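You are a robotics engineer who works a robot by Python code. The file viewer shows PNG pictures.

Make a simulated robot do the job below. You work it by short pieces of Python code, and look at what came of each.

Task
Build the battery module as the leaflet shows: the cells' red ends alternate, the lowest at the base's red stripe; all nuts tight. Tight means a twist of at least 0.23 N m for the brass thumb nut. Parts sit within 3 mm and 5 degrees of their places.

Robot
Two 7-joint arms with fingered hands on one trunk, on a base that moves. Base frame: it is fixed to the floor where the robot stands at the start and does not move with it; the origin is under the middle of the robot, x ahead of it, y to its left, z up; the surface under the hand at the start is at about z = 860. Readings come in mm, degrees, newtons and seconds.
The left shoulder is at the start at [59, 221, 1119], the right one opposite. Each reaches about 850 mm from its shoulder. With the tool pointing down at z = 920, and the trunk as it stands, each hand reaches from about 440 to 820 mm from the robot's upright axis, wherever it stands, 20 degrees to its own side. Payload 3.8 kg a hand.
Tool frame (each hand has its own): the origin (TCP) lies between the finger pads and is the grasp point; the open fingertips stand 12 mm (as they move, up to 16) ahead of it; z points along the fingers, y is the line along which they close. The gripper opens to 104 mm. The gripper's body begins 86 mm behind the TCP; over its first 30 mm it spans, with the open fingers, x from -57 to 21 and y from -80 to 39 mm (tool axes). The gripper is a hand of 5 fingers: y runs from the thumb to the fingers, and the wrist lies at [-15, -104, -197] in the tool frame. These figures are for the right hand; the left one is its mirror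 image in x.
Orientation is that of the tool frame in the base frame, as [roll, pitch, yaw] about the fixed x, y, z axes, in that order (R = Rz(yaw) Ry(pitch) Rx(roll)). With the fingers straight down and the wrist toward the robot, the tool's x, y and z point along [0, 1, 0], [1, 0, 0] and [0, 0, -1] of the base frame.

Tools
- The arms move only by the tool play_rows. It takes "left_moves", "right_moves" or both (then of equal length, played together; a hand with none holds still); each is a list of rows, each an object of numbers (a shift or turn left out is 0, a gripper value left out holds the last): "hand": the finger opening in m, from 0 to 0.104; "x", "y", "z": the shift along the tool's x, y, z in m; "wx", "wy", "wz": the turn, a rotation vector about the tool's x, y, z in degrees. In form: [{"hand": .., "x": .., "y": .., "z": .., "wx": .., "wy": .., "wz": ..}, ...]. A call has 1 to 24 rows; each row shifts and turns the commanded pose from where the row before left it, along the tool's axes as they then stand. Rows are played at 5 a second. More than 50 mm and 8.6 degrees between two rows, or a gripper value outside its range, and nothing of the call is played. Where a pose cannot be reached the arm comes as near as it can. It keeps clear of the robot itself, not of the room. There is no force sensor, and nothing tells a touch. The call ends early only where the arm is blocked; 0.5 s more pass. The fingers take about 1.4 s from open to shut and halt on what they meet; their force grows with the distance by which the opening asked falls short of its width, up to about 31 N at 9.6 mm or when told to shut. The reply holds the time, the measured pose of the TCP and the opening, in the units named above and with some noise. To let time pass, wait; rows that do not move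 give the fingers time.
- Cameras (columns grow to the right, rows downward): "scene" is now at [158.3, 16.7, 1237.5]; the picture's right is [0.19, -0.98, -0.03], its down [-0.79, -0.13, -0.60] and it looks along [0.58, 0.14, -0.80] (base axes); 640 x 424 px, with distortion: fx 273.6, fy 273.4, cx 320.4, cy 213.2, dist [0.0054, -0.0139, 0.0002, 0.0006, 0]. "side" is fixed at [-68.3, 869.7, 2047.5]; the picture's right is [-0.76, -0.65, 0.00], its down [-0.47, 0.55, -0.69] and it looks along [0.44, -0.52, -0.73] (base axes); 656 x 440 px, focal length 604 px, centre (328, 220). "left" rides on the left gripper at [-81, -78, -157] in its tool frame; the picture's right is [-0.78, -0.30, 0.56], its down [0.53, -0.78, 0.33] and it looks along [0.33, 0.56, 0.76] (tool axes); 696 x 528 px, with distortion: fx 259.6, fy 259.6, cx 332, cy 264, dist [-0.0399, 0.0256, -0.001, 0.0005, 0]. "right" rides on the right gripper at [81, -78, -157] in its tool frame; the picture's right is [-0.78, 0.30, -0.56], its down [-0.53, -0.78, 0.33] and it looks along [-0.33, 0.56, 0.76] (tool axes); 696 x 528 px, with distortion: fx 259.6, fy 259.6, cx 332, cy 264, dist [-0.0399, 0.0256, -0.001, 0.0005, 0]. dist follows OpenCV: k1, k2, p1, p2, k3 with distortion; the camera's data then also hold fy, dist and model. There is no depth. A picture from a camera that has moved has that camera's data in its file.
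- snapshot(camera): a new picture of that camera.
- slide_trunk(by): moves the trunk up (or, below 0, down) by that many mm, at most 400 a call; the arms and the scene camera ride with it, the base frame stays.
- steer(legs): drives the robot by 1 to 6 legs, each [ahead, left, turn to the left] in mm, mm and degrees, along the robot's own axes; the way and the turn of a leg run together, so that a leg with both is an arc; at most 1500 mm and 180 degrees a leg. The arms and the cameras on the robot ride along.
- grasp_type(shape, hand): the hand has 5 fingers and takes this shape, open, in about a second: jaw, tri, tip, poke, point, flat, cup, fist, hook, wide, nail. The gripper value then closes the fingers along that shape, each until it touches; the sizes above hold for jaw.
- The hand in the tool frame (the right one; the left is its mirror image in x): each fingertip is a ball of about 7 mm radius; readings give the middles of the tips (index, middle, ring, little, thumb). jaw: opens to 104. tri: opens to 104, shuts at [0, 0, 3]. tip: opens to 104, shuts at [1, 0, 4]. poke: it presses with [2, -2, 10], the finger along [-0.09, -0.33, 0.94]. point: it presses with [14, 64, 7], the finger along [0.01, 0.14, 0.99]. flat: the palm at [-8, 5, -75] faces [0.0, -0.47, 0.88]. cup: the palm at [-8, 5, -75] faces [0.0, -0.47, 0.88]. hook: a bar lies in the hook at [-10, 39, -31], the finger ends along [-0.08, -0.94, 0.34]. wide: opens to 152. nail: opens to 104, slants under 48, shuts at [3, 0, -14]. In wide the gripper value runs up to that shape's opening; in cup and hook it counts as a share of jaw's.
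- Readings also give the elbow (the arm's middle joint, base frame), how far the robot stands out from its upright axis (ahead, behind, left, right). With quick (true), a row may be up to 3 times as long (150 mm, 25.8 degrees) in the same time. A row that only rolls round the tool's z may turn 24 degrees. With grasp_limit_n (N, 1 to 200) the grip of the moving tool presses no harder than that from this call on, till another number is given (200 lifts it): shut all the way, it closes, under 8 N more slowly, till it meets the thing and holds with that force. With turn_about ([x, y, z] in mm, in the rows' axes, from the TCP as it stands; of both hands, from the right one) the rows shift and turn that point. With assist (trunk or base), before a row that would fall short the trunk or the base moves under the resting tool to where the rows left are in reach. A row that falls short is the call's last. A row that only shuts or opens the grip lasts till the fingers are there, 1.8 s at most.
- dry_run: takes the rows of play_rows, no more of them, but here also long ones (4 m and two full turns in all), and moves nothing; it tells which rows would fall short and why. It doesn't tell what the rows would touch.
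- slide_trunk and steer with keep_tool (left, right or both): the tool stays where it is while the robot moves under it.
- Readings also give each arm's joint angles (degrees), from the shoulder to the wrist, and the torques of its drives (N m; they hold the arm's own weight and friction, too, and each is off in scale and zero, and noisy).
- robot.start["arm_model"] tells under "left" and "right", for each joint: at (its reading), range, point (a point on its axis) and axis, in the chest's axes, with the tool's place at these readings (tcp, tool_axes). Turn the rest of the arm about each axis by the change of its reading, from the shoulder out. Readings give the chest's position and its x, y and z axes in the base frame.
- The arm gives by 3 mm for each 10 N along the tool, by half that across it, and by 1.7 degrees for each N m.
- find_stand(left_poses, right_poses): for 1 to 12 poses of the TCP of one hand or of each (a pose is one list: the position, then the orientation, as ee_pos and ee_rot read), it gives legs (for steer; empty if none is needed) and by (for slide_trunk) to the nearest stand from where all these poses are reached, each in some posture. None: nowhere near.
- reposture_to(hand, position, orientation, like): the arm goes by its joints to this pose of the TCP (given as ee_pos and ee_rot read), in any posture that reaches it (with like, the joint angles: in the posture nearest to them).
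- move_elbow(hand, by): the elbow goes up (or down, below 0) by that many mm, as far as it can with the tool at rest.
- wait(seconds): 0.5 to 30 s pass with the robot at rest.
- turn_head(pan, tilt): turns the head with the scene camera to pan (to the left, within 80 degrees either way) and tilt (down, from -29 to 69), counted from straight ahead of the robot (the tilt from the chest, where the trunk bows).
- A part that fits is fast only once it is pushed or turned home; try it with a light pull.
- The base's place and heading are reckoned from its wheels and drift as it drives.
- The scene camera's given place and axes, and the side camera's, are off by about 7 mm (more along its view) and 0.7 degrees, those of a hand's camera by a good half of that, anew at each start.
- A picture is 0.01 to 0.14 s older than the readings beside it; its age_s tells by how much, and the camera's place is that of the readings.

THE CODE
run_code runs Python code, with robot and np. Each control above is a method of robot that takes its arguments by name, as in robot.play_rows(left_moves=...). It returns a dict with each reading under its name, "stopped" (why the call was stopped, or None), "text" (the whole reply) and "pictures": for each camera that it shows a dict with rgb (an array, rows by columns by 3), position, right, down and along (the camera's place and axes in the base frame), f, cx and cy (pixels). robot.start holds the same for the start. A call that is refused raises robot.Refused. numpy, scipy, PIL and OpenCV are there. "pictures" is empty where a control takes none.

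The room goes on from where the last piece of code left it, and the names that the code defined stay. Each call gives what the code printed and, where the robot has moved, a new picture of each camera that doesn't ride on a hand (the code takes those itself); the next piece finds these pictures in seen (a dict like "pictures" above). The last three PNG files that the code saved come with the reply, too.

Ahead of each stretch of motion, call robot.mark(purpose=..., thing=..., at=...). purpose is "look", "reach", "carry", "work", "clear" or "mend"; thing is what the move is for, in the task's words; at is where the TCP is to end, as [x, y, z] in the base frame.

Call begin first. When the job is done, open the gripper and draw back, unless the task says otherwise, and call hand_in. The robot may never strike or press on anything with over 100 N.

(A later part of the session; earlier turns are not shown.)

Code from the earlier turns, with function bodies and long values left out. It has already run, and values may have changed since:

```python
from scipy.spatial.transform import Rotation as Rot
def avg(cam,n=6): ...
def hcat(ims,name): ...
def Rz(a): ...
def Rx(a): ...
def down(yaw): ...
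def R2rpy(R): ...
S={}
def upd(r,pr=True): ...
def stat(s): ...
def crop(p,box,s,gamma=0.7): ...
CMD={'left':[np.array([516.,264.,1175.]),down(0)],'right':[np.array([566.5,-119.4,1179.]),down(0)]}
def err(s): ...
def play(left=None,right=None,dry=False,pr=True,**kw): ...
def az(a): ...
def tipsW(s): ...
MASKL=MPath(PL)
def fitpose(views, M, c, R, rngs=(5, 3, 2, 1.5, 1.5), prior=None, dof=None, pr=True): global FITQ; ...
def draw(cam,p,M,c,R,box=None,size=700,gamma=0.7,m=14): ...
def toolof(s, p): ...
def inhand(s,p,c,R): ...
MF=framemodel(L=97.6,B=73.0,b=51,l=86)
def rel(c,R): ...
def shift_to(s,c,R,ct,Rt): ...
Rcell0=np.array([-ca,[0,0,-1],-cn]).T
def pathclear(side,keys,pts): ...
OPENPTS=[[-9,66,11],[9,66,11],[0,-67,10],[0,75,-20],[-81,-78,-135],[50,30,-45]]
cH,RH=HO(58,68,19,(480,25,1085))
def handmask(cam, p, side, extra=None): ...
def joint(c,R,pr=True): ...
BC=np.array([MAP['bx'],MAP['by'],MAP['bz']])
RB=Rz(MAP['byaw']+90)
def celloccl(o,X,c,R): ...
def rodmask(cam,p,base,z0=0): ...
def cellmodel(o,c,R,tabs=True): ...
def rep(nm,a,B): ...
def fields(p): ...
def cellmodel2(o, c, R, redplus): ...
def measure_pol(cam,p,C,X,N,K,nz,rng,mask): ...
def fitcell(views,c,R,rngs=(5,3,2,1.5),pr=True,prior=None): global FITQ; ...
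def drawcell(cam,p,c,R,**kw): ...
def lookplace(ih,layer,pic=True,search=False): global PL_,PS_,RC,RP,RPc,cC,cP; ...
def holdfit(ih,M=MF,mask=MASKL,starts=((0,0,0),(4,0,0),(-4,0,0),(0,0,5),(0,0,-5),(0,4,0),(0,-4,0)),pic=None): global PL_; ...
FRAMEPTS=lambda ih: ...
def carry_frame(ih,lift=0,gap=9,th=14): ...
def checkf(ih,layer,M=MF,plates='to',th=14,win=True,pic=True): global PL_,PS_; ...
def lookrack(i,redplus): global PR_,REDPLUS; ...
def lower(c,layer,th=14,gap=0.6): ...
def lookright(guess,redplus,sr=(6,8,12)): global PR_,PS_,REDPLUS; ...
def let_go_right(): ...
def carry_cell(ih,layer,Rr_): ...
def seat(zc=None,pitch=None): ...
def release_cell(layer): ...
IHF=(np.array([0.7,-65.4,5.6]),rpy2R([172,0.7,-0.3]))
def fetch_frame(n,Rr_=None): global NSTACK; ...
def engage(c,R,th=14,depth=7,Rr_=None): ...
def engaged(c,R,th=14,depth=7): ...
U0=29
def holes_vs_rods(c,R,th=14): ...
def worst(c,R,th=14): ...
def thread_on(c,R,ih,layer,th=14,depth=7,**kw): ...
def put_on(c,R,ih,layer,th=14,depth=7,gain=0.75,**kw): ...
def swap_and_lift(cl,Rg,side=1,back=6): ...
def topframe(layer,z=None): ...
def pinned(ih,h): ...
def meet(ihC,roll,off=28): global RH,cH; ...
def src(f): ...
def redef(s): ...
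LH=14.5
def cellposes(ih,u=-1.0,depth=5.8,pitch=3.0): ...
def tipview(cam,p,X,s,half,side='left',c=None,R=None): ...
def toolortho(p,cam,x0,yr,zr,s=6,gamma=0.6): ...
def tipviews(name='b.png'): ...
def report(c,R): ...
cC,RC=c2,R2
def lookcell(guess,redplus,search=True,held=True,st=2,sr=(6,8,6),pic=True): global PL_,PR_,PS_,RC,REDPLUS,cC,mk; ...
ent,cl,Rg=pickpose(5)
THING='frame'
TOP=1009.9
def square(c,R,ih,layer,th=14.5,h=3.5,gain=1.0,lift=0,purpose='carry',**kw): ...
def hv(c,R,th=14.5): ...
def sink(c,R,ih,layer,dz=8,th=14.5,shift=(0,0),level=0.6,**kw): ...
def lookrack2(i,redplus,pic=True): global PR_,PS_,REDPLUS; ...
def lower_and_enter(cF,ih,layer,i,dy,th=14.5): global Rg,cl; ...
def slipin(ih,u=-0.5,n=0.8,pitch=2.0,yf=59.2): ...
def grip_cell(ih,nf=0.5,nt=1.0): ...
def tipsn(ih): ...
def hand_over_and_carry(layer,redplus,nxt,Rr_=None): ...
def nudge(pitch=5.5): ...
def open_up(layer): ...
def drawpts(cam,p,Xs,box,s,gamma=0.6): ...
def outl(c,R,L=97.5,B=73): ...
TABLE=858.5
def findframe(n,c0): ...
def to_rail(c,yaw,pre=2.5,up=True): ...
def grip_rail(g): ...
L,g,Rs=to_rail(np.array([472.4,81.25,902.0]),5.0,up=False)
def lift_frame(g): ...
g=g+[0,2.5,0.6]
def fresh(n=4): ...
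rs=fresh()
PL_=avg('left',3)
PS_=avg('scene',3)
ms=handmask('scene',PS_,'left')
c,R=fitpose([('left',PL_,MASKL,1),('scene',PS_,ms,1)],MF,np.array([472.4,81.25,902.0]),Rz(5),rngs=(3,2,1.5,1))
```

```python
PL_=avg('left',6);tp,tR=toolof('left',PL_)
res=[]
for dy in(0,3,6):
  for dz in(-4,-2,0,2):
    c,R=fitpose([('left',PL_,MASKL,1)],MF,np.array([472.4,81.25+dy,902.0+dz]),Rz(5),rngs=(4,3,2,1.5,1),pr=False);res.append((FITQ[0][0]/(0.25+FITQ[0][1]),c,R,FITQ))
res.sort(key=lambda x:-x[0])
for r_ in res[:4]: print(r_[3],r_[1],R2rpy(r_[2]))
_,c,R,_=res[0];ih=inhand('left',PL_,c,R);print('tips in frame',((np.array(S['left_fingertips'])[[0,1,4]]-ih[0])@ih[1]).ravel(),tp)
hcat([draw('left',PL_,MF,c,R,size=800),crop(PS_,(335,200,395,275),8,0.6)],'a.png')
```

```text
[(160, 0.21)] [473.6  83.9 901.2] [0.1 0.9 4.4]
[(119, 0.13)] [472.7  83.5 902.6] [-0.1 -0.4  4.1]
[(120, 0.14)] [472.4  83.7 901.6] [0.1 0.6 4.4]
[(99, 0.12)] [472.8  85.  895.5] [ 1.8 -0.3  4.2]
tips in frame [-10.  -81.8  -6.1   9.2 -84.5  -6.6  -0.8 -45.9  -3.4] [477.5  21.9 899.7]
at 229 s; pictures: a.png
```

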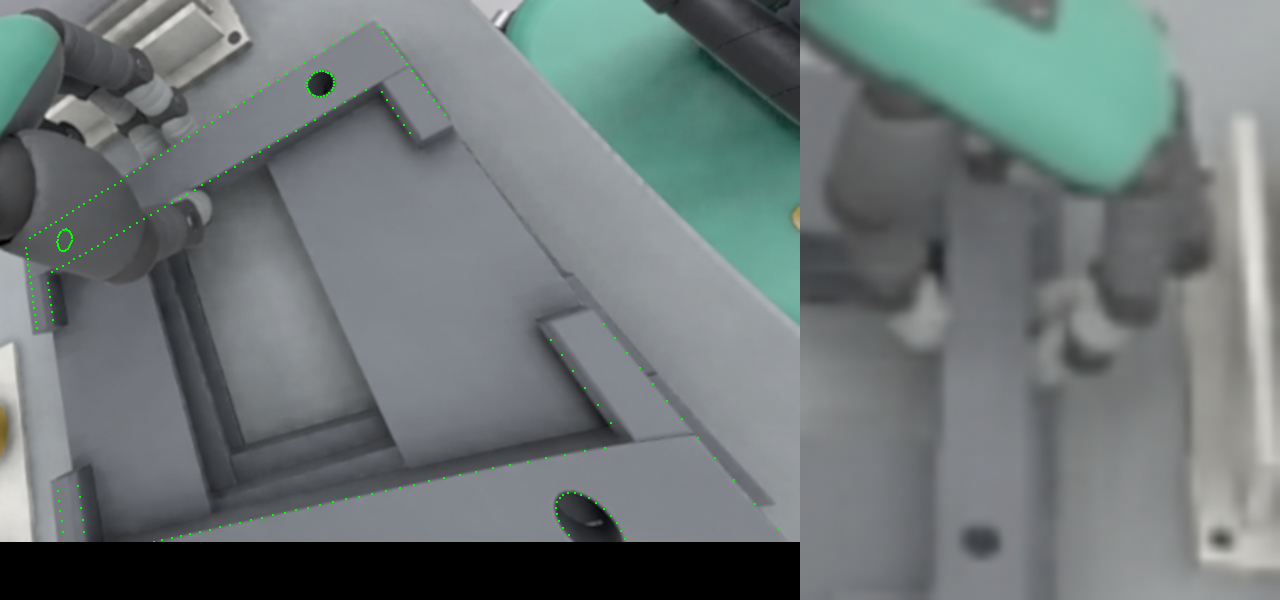

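```python
p,R=CMD['left'];v=az(-85.5)
g=p+v*11+[0,0,-2.0]
robot.mark(purpose='mend',thing='frame',at=g.round().tolist())
play([dict(p=p+v*3+[0,0,0],h=0.027,n=1),dict(p=p+v*9+[0,0,-1.5],n=2),dict(p=p+v*14+[0,0,-2.0],n=2),dict(p=g,n=1),dict(h=0.0,n=1)],grasp_limit_n=18)
stat('left')
def railfit(c0,yaw=4.5):
    global PL_
    PL_=avg('left',4);res=[]
    for dy in(-3,0,3):
      for dz in(-2,0):
        c,R=fitpose([('left',PL_,MASKL,1)],MF,np.array(c0)+[0,dy,dz],Rz(yaw),rngs=(4,3,2,1.5,1),pr=False);res.append((FITQ[0][0]/(0.25+FITQ[0][1]),c,R,FITQ))
    _,c,R,q=max(res,key=lambda x:x[0]);ih=inhand('left',PL_,c,R);t=(np.array(S['left_fingertips'])[[0,1,4]]-ih[0])@ih[1];print(q,c,R2rpy(R),'tips in frame',t.ravel())
    draw('left',PL_,MF,c,R,size=800).save('a.png');return t
t=railfit([473.6,73,901.5])
```

```text
left t 231.1 n 7 at [478.3, 11.1, 898.8] err [-0.3 -0.2  1. ] [0.08, 0.21, 0.1] w 21.4 q [54.7, 27.6, -61.3, 85.3, 77.8, -67.7, -40.7]
left [478.3, 11.1, 898.8] [-177.4, 0.2, 5.1] w 21.4 q [54.7, 27.6, -61.3, 85.3, 77.8, -67.7, -40.7] tq [15.18, 0.85, 6.01, 5.78, 0.19, 0.5, -0.09] tips [[-8.7, 15.1, 3.9], [8.8, 16.9, 2.5], [24.9, -6.7, -56.6], [35.9, -8.7, -62.7], [-0.2, -20.0, 2.7]]
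[(100, 0.16)] [474.1  76.2 902.1] [0.3 0.5 4.1] tips in frame [ -7.6 -81.   -7.9   9.9 -82.6  -6.5   0.3 -45.9  -5.2]
at 231 s; pictures: scene, side, a.png
```

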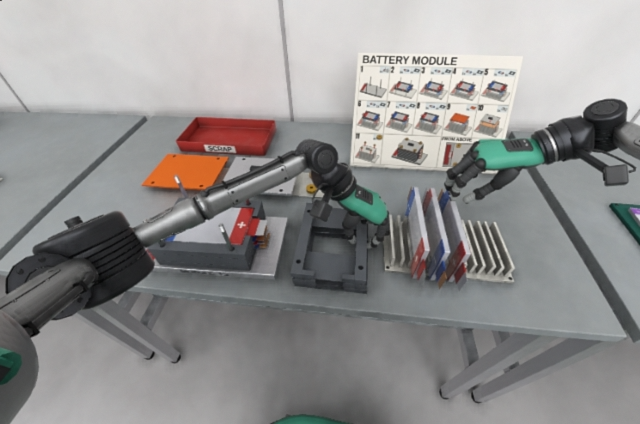

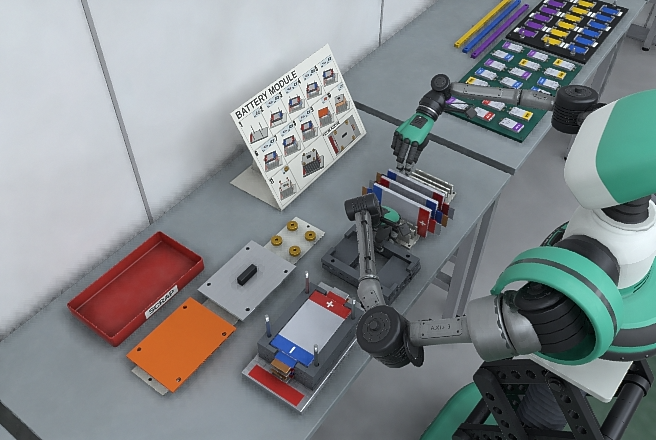

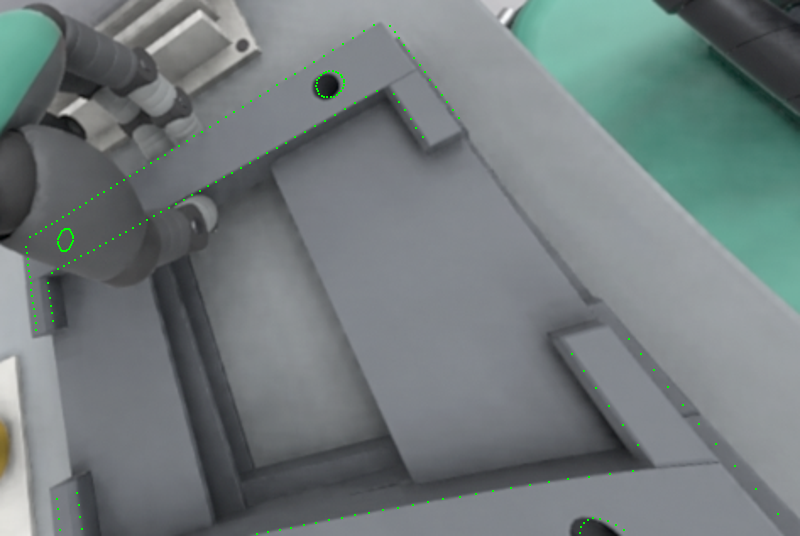

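```python
p,R=CMD['left'];g=p+v*5
play([dict(p=g,n=2),dict(n=1)],grasp_limit_n=18);stat('left')
t=railfit([473.6,72,901.5])
```

```text
left t 231.9 n 3 at [478.7, 7.7, 897.5] err [-0.3  1.4 -0.3] [0.08, 0.21, 0.1] w 17.6 q [54.8, 27.2, -61.4, 85.1, 77.5, -67.6, -40.4]
left [478.7, 7.7, 897.5] [-177.4, 0.2, 5.1] w 17.6 q [54.8, 27.2, -61.4, 85.1, 77.5, -67.6, -40.4] tq [15.14, -0.02, 5.51, 5.92, 0.24, 0.44, -0.05] tips [[-7.9, 13.7, 4.0], [8.7, 14.4, 3.3], [24.9, -7.1, -63.0], [35.9, -7.5, -67.2], [0.2, -17.1, 3.6]]
[(103, 0.17)] [473.9  73.2 903.4] [ 0.1 -0.6  3.7] tips in frame [ -7.  -79.3  -9.5   9.6 -79.6  -9.    0.4 -48.3  -7.8]
at 232 s; pictures: scene, side, a.png
```

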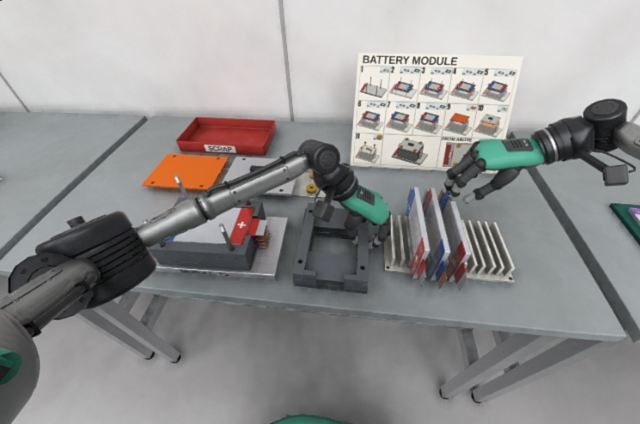

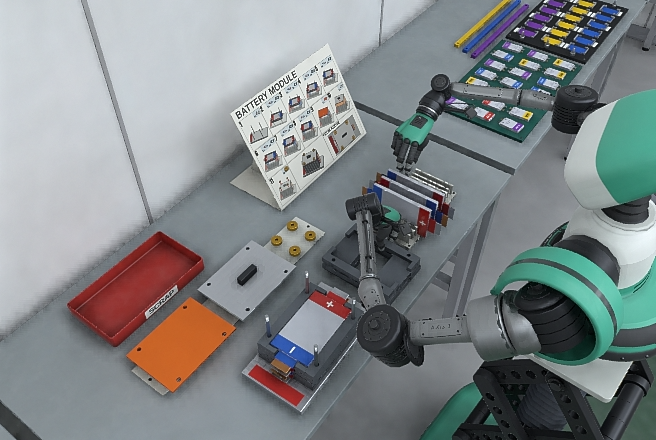

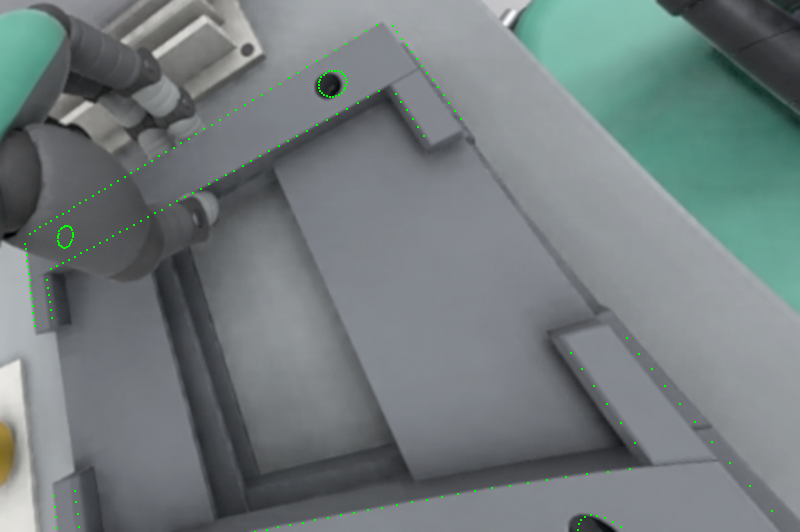

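```python
ih=lift_frame(g);NSTACK=2
L,hp=carry_frame(ih);play(L)
cF,RF,ih=checkf(ih,4,th=14.5);H=hv(cF,RF)
```

```text
w 16.3
held (149, 0.15) [  2.6 -66.3   3.6] [173.2  -0.1   1.6] world rpy [-4.3  0.4  3.6]
tips in frame [ -9.8 -79.1  -9.6   9.4 -79.1  -8.6  -1.4 -47.6  -4. ]
left {'rods': (21, 14), 'stack': (77, 0), 'rack': (57, 0), 'module': (69, 2)}
left t 237.2 n 17 at [502.2, 342.9, 1027.0] err [-0.9  1.7 -0.1] [0.18, -0.02, 0.09] w 16.6 q [54.6, 70.9, -47.5, 107.6, 61.0, -75.7, 39.9]
left  ([-0.26, -0.35, 150.12], [1.99, -1.12, 1.5]) [(168, 0.17)] [-0.8  0.1  0.2  0.  -0.   0. ]
scene ([-0.18, -0.34, 149.89], [1.98, -1.18, 1.6]) [(338, 0.16)] [ 0.2  0.1 -0.  -0.   0.  -0. ]
both  ([-0.31, -0.35, 150.06], [1.97, -1.17, 1.53]) tips [ -9.1  13.4   4.4   9.9  13.5   2.8  -0.1 -18.6   1.9]
FL [-2.1, 1.51, 8.1] FR [1.64, 2.03, 3.66] NL [-1.68, -1.72, 5.07] NR [2.06, -1.2, 0.64]
at 237 s; pictures: scene, side, a.png
```

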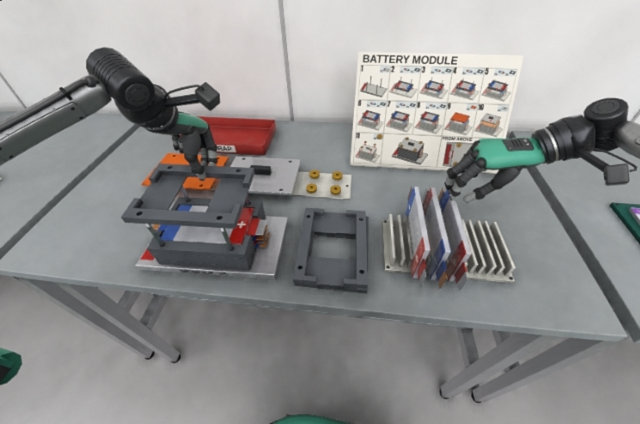

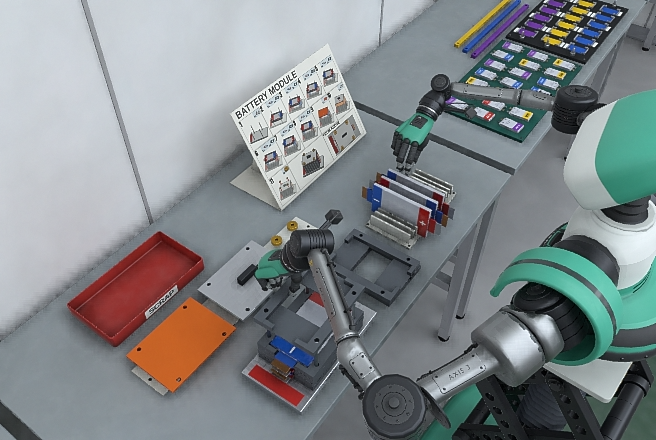

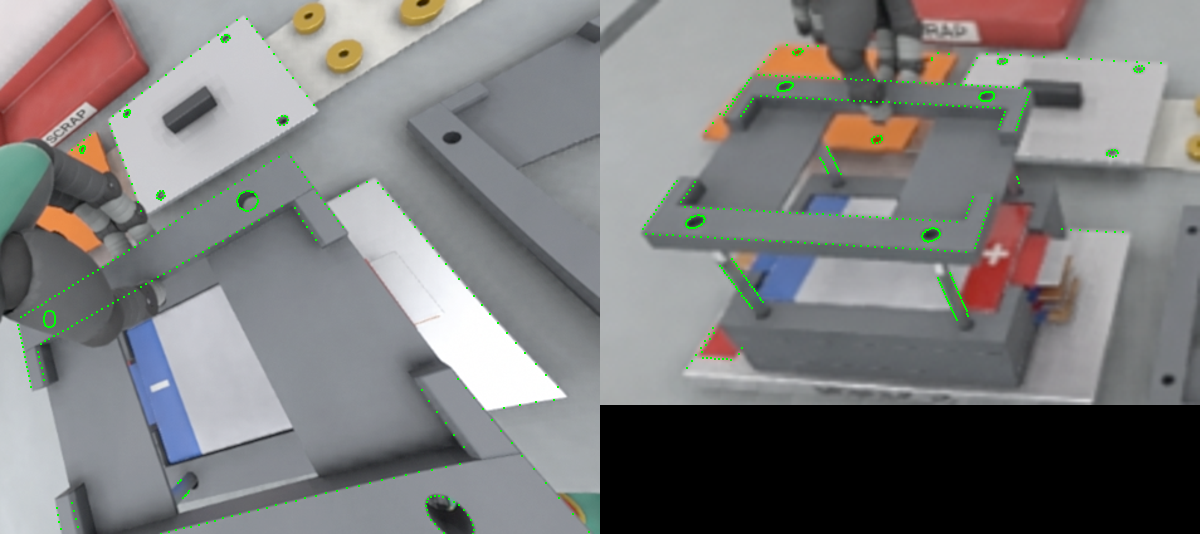

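```python
E0=np.array([-0.4,0.9,0.8])
def square(c,R,ih,layer,th=14.5,h=3.5,gain=0.9,lift=0,purpose='carry',ek=0.6,**kw):
    p1,R1=shift_to('left',c,R,np.array([BC[0],BC[1],TOP+th+h]),RB);p0,Ra=CMD['left']
    p=p0+gain*(p1-p0)+ek*(err('left')[0]-E0);p[2]=p1[2];Rr=Ra@Rot.from_rotvec(gain*Rot.from_matrix(Ra.T@R1).as_rotvec()).as_matrix()
    robot.mark(purpose=purpose,thing=THING,at=p.round().tolist())
    play(([dict(p=p0+[0,0,lift],n=1)] if lift else [])+[dict(p=p,R=Rr,n=2)])
    c,R,ih=checkf(ih,layer,th=th,**kw);hv(c,R,th);return c,R,ih
cF,RF,ih=square(cF,RF,ih,4,h=3.0,gain=0.95)
```

```text
left t 238.1 n 2 at [502.6, 341.5, 1025.6] err [-0.6  1.2  1.4] [-0.09, -0.08, 0.03] w 17.0 q [54.3, 70.8, -47.0, 106.0, 64.2, -74.6, 37.3]
left  ([-0.09, 1.39, 149.81], [-0.52, 0.37, -1.22]) [(148, 0.13)] [-0.5 -0.  -0.1  0.   0.   0.1]
scene ([-0.05, 0.95, 150.11], [-0.55, 0.36, -1.18]) [(334, 0.16)] [ 0.1  0.1 -0.1 -0.   0.  -0. ]
both  ([-0.05, 1.35, 149.91], [-0.53, 0.36, -1.23]) tips [ -9.1  13.4   4.4   9.9  13.5   2.8   0.1 -17.1   2.8]
FL [1.47, 0.03, 3.15] FR [-1.51, -0.24, 4.37] NL [1.22, 2.68, 4.05] NR [-1.76, 2.41, 5.26]
at 238 s; pictures: scene, side, a.png
```

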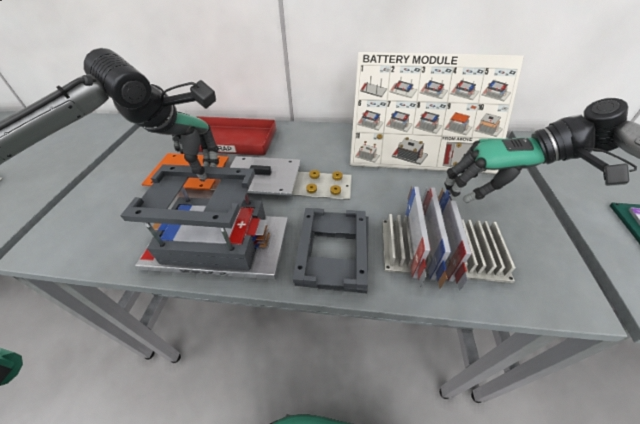

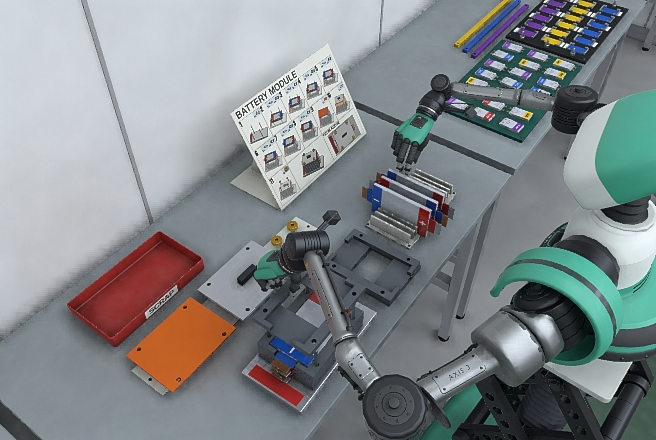

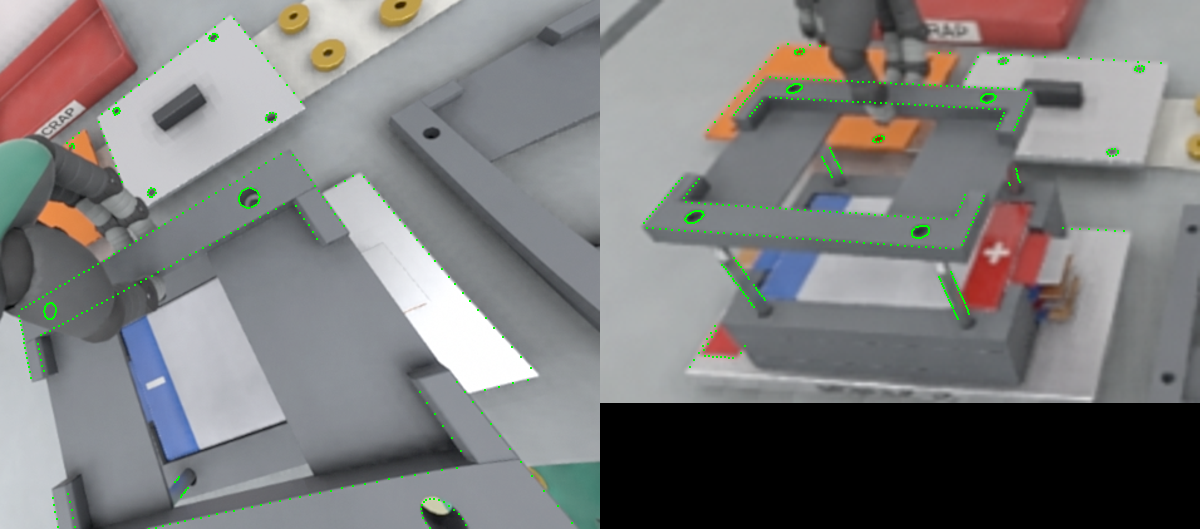

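```python
cF,RF,ih=square(cF,RF,ih,4,h=2.0,gain=0.75,ek=0.3)
```

```text
left t 238.8 n 2 at [501.9, 340.7, 1021.9] err [-1.2  0.3 -0.5] [0.05, -0.15, 0.21] w 17.0 q [54.2, 70.7, -47.2, 106.6, 62.8, -74.9, 38.9]
left  ([0.65, 0.01, 148.47], [0.04, 0.01, -0.33]) [(153, 0.14)] [-0.2  0.7  0.4  0.  -0.   0. ]
scene ([0.73, -0.19, 147.95], [-0.0, 0.03, -0.28]) [(331, 0.15)] [ 0.1  0.1  0.  -0.   0.  -0. ]
both  ([0.56, -0.04, 148.24], [-0.02, -0.03, -0.28]) tips [ -9.1  13.4   4.4   9.1  15.6   2.6   0.1 -17.1   2.8]
FL [0.94, -0.32, 2.54] FR [0.26, -0.39, 2.6] NL [0.88, 0.29, 2.47] NR [0.2, 0.22, 2.53]
at 239 s; pictures: scene, side, a.png
```

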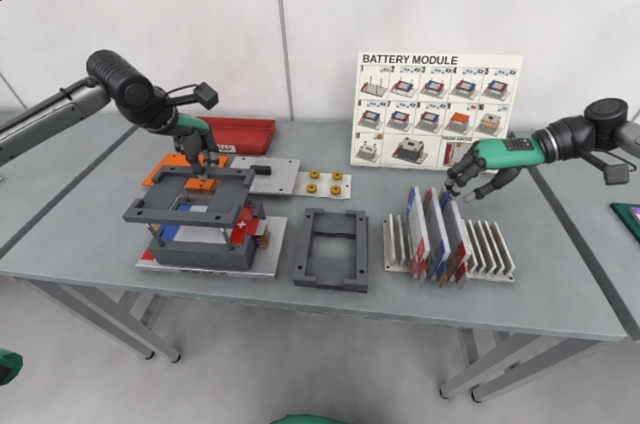

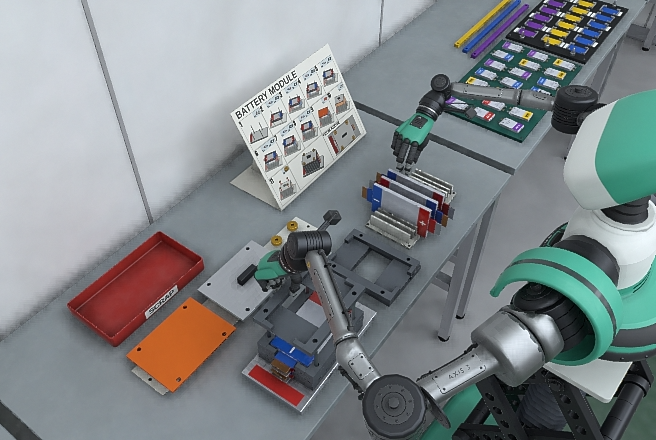

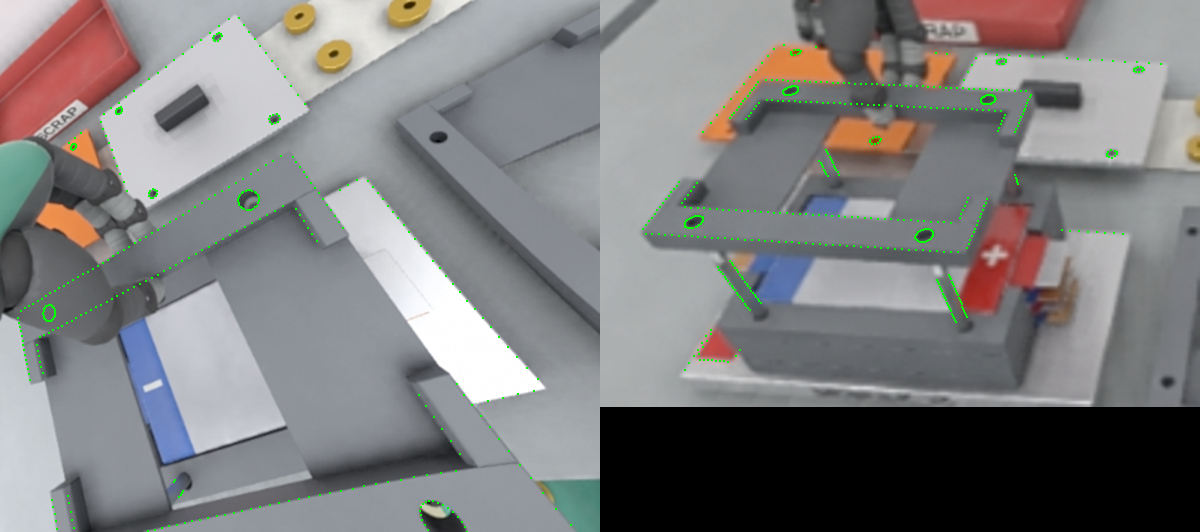

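```python
def engage(c,R,ih,layer,th=14.5,depth=3.5,gain=0.8,**kw):
    p1,R1=shift_to('left',c,R,np.array([BC[0],BC[1],c[2]]),RB);p0,Ra=CMD['left']
    p=p0+gain*(p1-p0);p[2]=p0[2];Rr=Ra@Rot.from_rotvec(gain*Rot.from_matrix(Ra.T@R1).as_rotvec()).as_matrix();h=c[2]-th-TOP
    robot.mark(purpose='carry',thing=THING,at=(p-[0,0,h+depth]).round().tolist())
    play([dict(p=p-[0,0,0.3],R=Rr,n=1),dict(p=p-[0,0,0.8],n=1),dict(p=p-[0,0,h+depth],n=3)])
    c,R,ih=checkf(ih,layer,th=th,**kw);H=hv(c,R,th);ok=H[:,2].max()<-1.2;print('ENGAGED' if ok else 'NOT ENGAGED');return c,R,ih,ok
cF,RF,ih,ok=engage(cF,RF,ih,4)
d4=lookrack2(4,True,pic=False)
```

```text
left t 240.1 n 5 at [502.3, 342.4, 1016.8] err [-0.3  1.7  0.4] [0.03, -0.07, -0.01] w 17.0 q [53.4, 70.9, -47.5, 106.6, 62.4, -74.0, 39.1]
left  ([-0.14, 0.38, 141.79], [-0.02, 0.03, -0.24]) [(153, 0.15)] [-0.4  0.8 -0.3  0.  -0.   0.1]
scene ([-0.44, -0.34, 142.06], [-0.13, 0.05, -0.17]) [(341, 0.14)] [ 0.1  0.1 -0.1 -0.   0.   0. ]
both  ([-0.17, 0.35, 141.71], [-0.07, -0.03, -0.22]) tips [ -9.1  13.4   4.4   9.1  15.6   2.6   0.1 -17.1   2.8]
FL [0.12, 0.13, -4.05] FR [-0.4, 0.07, -3.88] NL [0.07, 0.59, -4.11] NR [-0.45, 0.54, -3.93] 
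ENGAGED
cell 4 top off [-0.3 -2.3 -0.6] [(129, 0.25)] [ 0.2 -0.   0.2]
at 240 s; pictures: scene, side, a.png
```

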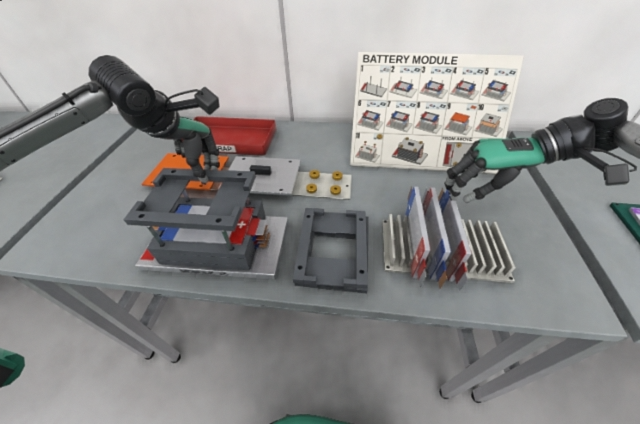

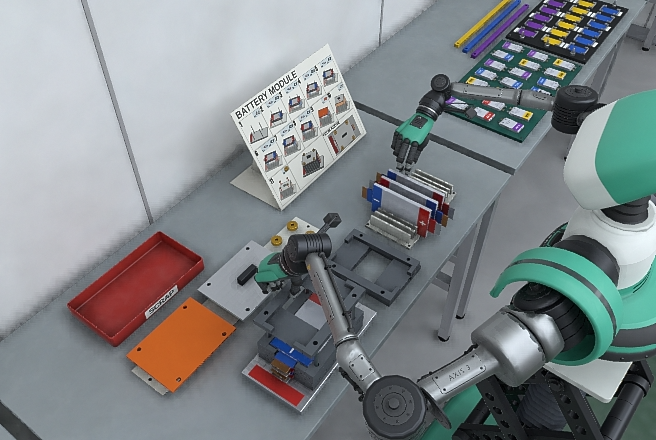

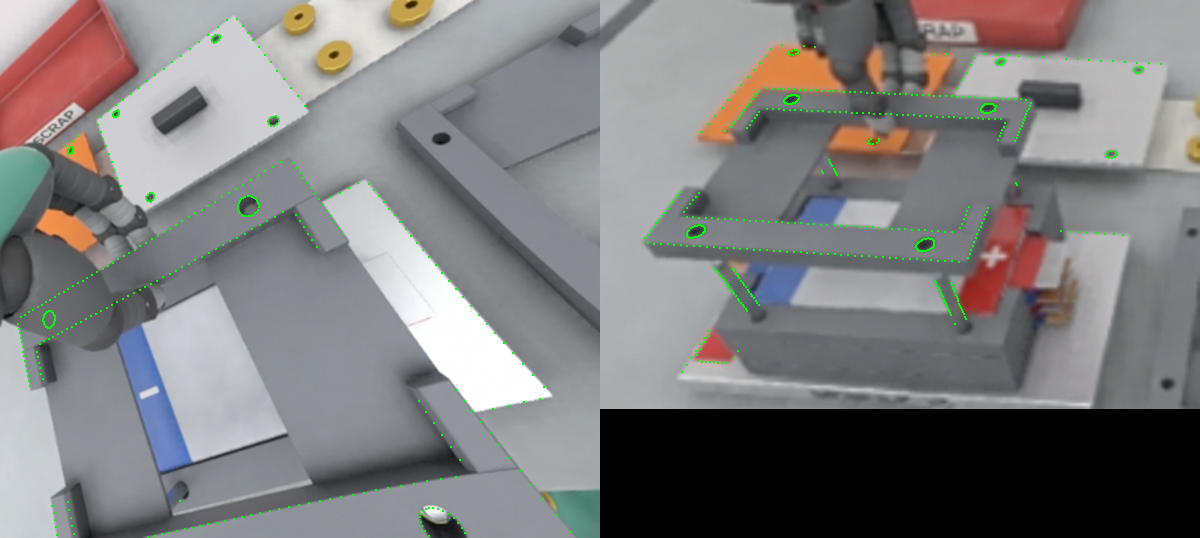

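```python
cF,RF,ih=lower_and_enter(cF,ih,4,4,-1.5)
assert abs(rel(cF,RF)[0][2]-LH*5)<2.5 and np.abs(err('right')[0]).max()<3
swap_and_lift(cl,Rg);NSTACK=2;NLAYER=5
Rq=Rcell0@Rz(18);cq=CMD['right'][0]-Rq@[-U0,-35,0]-[0,0,3.5]
ihC=lookright((cq,Rq),True)
_=topframe(5)
```

```text
left t 241.8 n 6 at [501.4, 340.9, 949.0] err [-1.4  0.4  1.2] [0.03, -0.07, -0.01] w 17.0 q [46.6, 69.7, -50.6, 104.4, 56.7, -65.2, 41.1]
right t 241.8 n 6 at [541.8, -165.0, 955.5] err [-1.   0.6  0.6] [0.33, -0.38, -0.05] w 16.6 q [74.6, 40.9, -83.3, 56.9, 140.5, -73.5, -94.2]
left  ([-1.22, -0.05, 73.71], [0.17, -0.13, -0.07]) [(153, 0.15)] [0.3 0.7 0.5 0.  0.1 0.1]
scene ([-1.3, -0.13, 73.5], [0.01, -0.17, -0.1]) [(330, 0.11)] [ 0.1  0.1  0.1 -0.   0.  -0. ]
both  ([-1.28, -0.06, 73.57], [0.08, -0.2, -0.05]) tips [ -9.1  13.4   4.4   9.1  15.6   2.6   0.1 -17.1   2.8]
should be z 72.5 right tips [  8.6  15.    3.8  -8.3  14.8   3.8   0.  -16.5   3.5]
pinch 7.3 [  9.   10.3   4.1  -8.8  11.4   3.5   0.3 -11.    2.7] (array([ 0.7, -0.7, -2. ]), array([ 0.2, -0.3, -0. ]))
left t 245.5 n 9 at [501.8, 340.8, 1041.0] err [-1.   0.3  1.1] [0.0, 0.12, -0.12] w 69.1 q [54.5, 70.2, -45.1, 106.8, 63.5, -77.5, 38.3]
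right t 245.5 n 9 at [535.5, -164.2, 1100.9] err [ 0.8 -0.2 -0.2] [0.09, 0.11, -0.05] w 6.6 q [91.6, 46.2, -84.7, 69.0, 136.6, -78.2, -75.0]
search score 1.584 [ 0.3 -1.4  0.5 -3.2  1.1  1.7]
fit [(119, 0.27), (139, 0.4)] c [518.49, -162.28, 1053.04] rpy [-93.17, 18.83, -176.24]
rot [-3.   0.  18.8] tips in cell [-22.3 -40.9 -10.2 -39.6 -36.1  -9.9 -29.5 -35.6  11.1] tips [  9.   10.3   4.1  -8.9  10.4   3.1   0.3 -11.    2.7]
top frame ([-1.12, 0.05, 72.83], [0.09, -0.08, -0.13]) [(238, 0.17), (360, 0.14)]
at 245 s; pictures: scene, side, a.png
```

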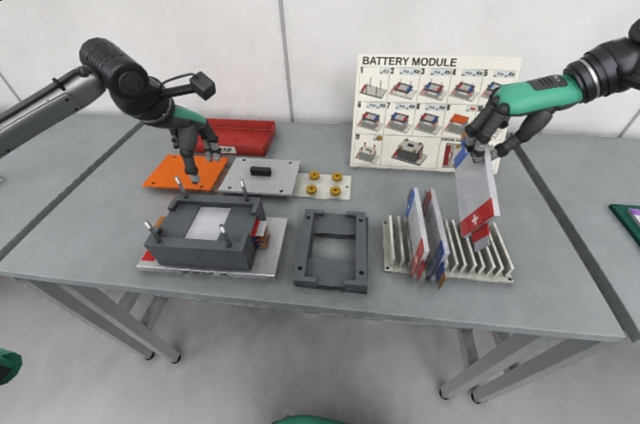

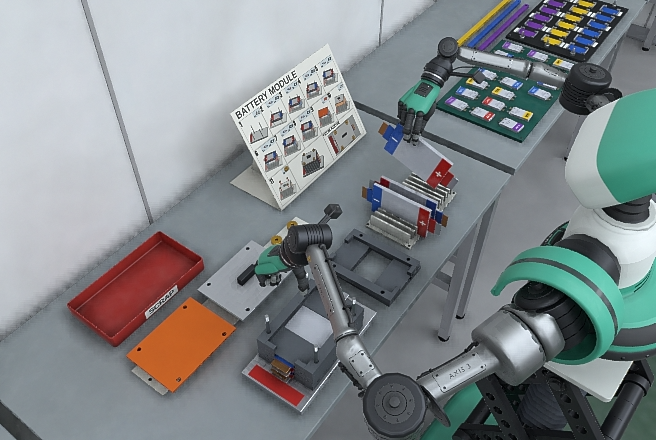

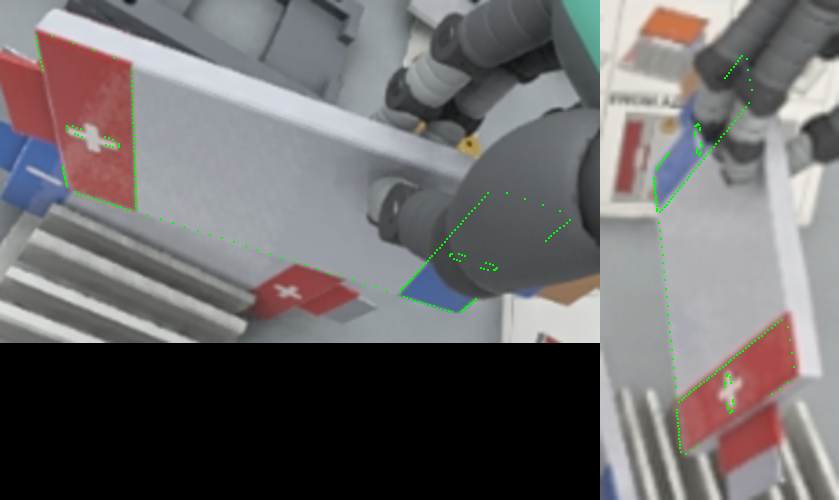

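```python
meet(pinned(ihC,14),19)
ihL=lookcell((cH,RH),True,pic=False)
assert np.abs(ihL[0]-[0,0,29]).max()<8 and FITQ[0][0]>95
slipin(ihL,n=1.3,yf=58.6)
ihL=lookcell((cC,RC),True,search=False);tipviews()
```

```text
left {'rods': (61, 6), 'stack': (132, 17), 'rack': (109, 17), 'module': (96, 0)}
right {'rods': (171, 13), 'stack': (109, 7), 'rack': (10, 0), 'module': (156, 13)}
left t 249.6 n 18 at [495.1, 45.9, 1089.0] err [-0.8 -0.3 -0.3] [-0.08, -0.17, 0.03] w 96.6 q [62.6, 30.4, -43.5, 81.2, 91.1, -96.3, 88.2]
right t 249.6 n 18 at [485.8, 3.2, 1123.4] err [ 0.3  0.3 -0.2] [0.08, 0.01, -0.03] w 7.1 q [107.2, 53.5, -108.0, 117.3, 75.1, -13.0, 21.1]
search score 1.535 [ 0.6 -1.7  0.9  2.  -0.1  3.5]
[(120, 0.46), (115, 0.5), (69, 0.3)] in hand [ 1.5  0.8 31.9] [1.3 0.5 3.3] tips [ -7.5  57.4 -30.6  10.6  57.1 -28.1  -4.7 -60.3 -28.8] right [-21.9 -39.5 -14.1 -38.9 -33.6 -14.  -28.5 -34.    7.3]
left t 251.7 n 5 at [480.6, 22.7, 1078.0] err [ 0.2 -0.  -0.1] [0.19, 0.11, 0.37] w 96.6 q [60.8, 28.8, -44.4, 83.5, 90.1, -94.4, 86.6]
[(110, 0.29), (117, 0.36), (75, 0.16)] in hand [1.7 0.  1. ] [ 1.3 -1.2  0.8] tips [-10.1  59.6   1.6   7.8  58.9   2.5  -2.6 -59.7   2.5] right [-22.7 -40.1 -12.7 -39.6 -34.1 -12.9 -29.5 -34.2   8.5]
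at 253 s; pictures: scene, side, a.png, b.png
```

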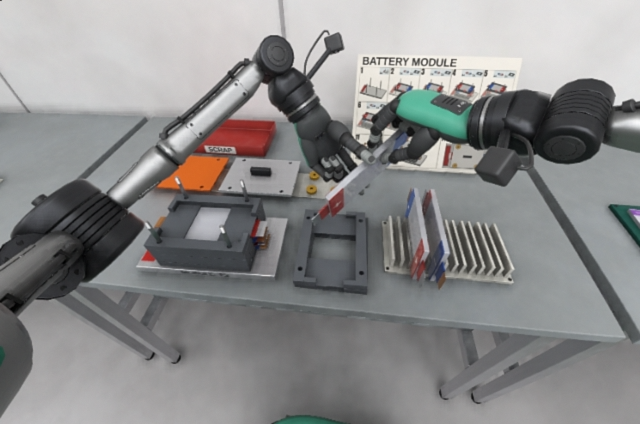

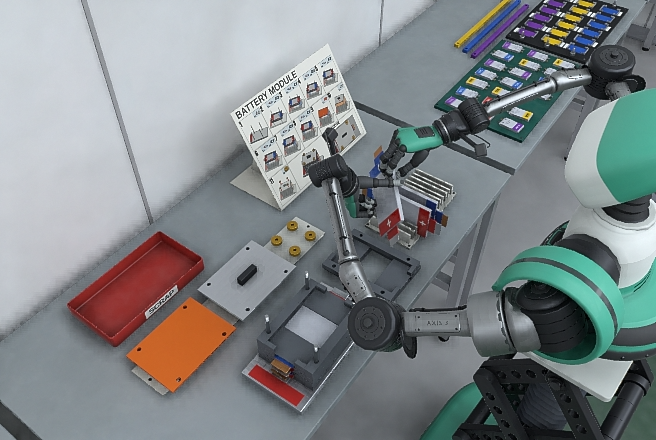

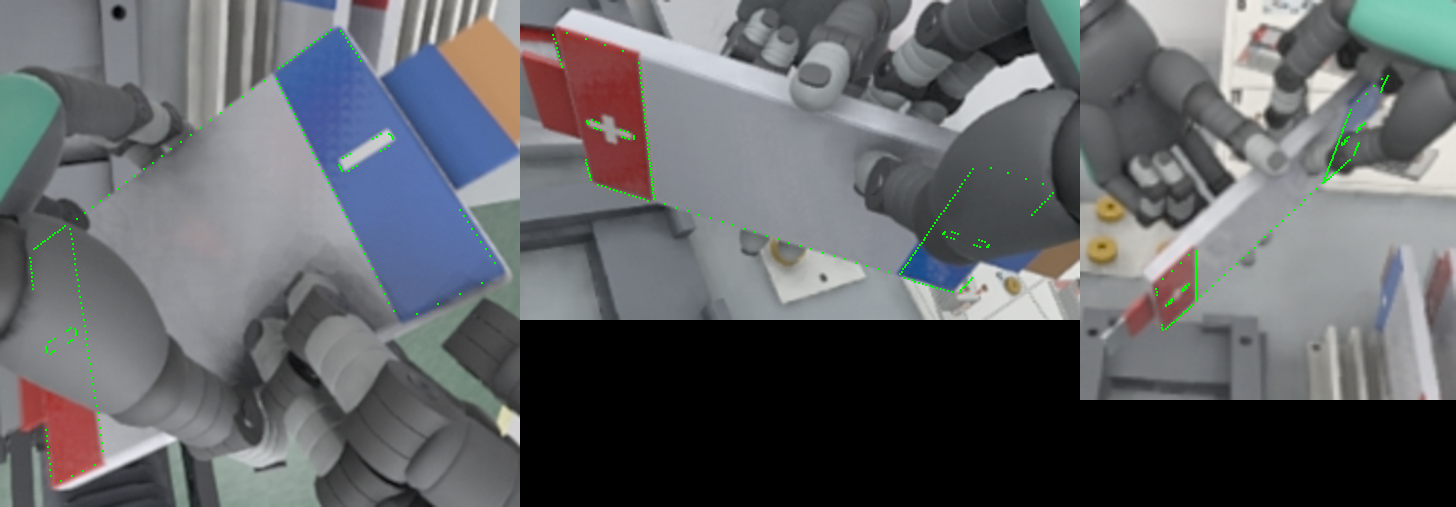

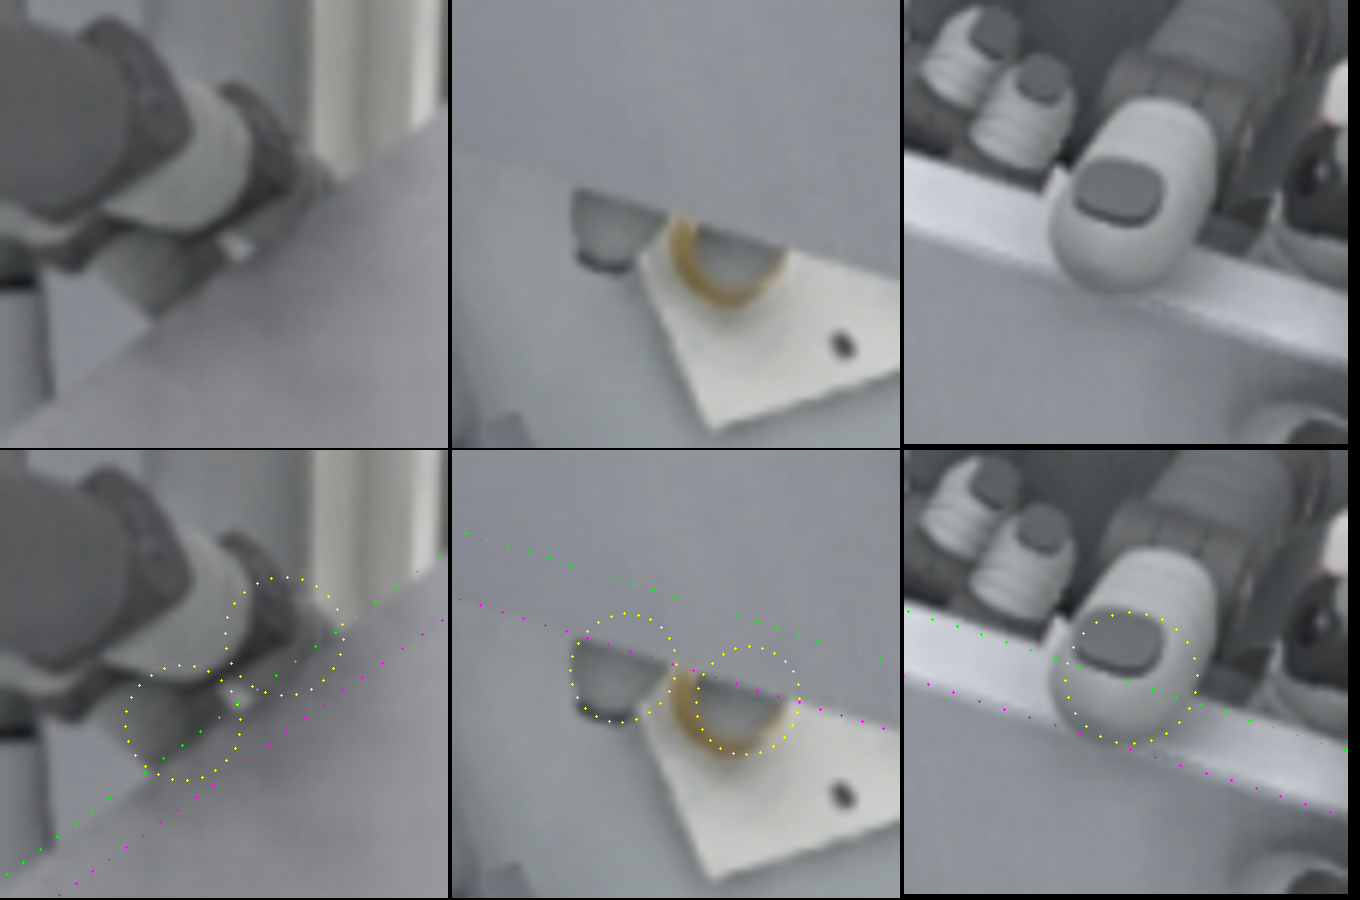

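```python
grip_cell(ihL,nf=0.0,nt=0.3)
ihL=lookcell((cC,RC),True,search=True,sr=(2,6,2));tipviews()
```

```text
deeper -1.5625877841244882 -2.3258365010285003 dy 0.9062024452235569
left t 254.9 n 3 at [482.1, 23.4, 1076.4] err [ 0.2 -0.9 -1.6] [-0.1, -0.17, -0.04] w 94.3 q [60.8, 28.7, -44.3, 82.6, 90.4, -94.5, 85.5]
search score 1.569 [ 0.3 -0.6 -0.4  0.7 -0.6 -0.8]
[(121, 0.28), (119, 0.41), (68, 0.21)] in hand [ 1.1 -3.   2.5] [ 2.4 -2.3 -0.2] tips [ -9.7  58.3  -0.7   8.   56.7  -2.4  -0.8 -54.9   1.8] right [-23.  -40.1 -11.8 -39.6 -33.3 -12.3 -30.  -32.1   8.4]
at 255 s; pictures: scene, side, a.png, b.png
```

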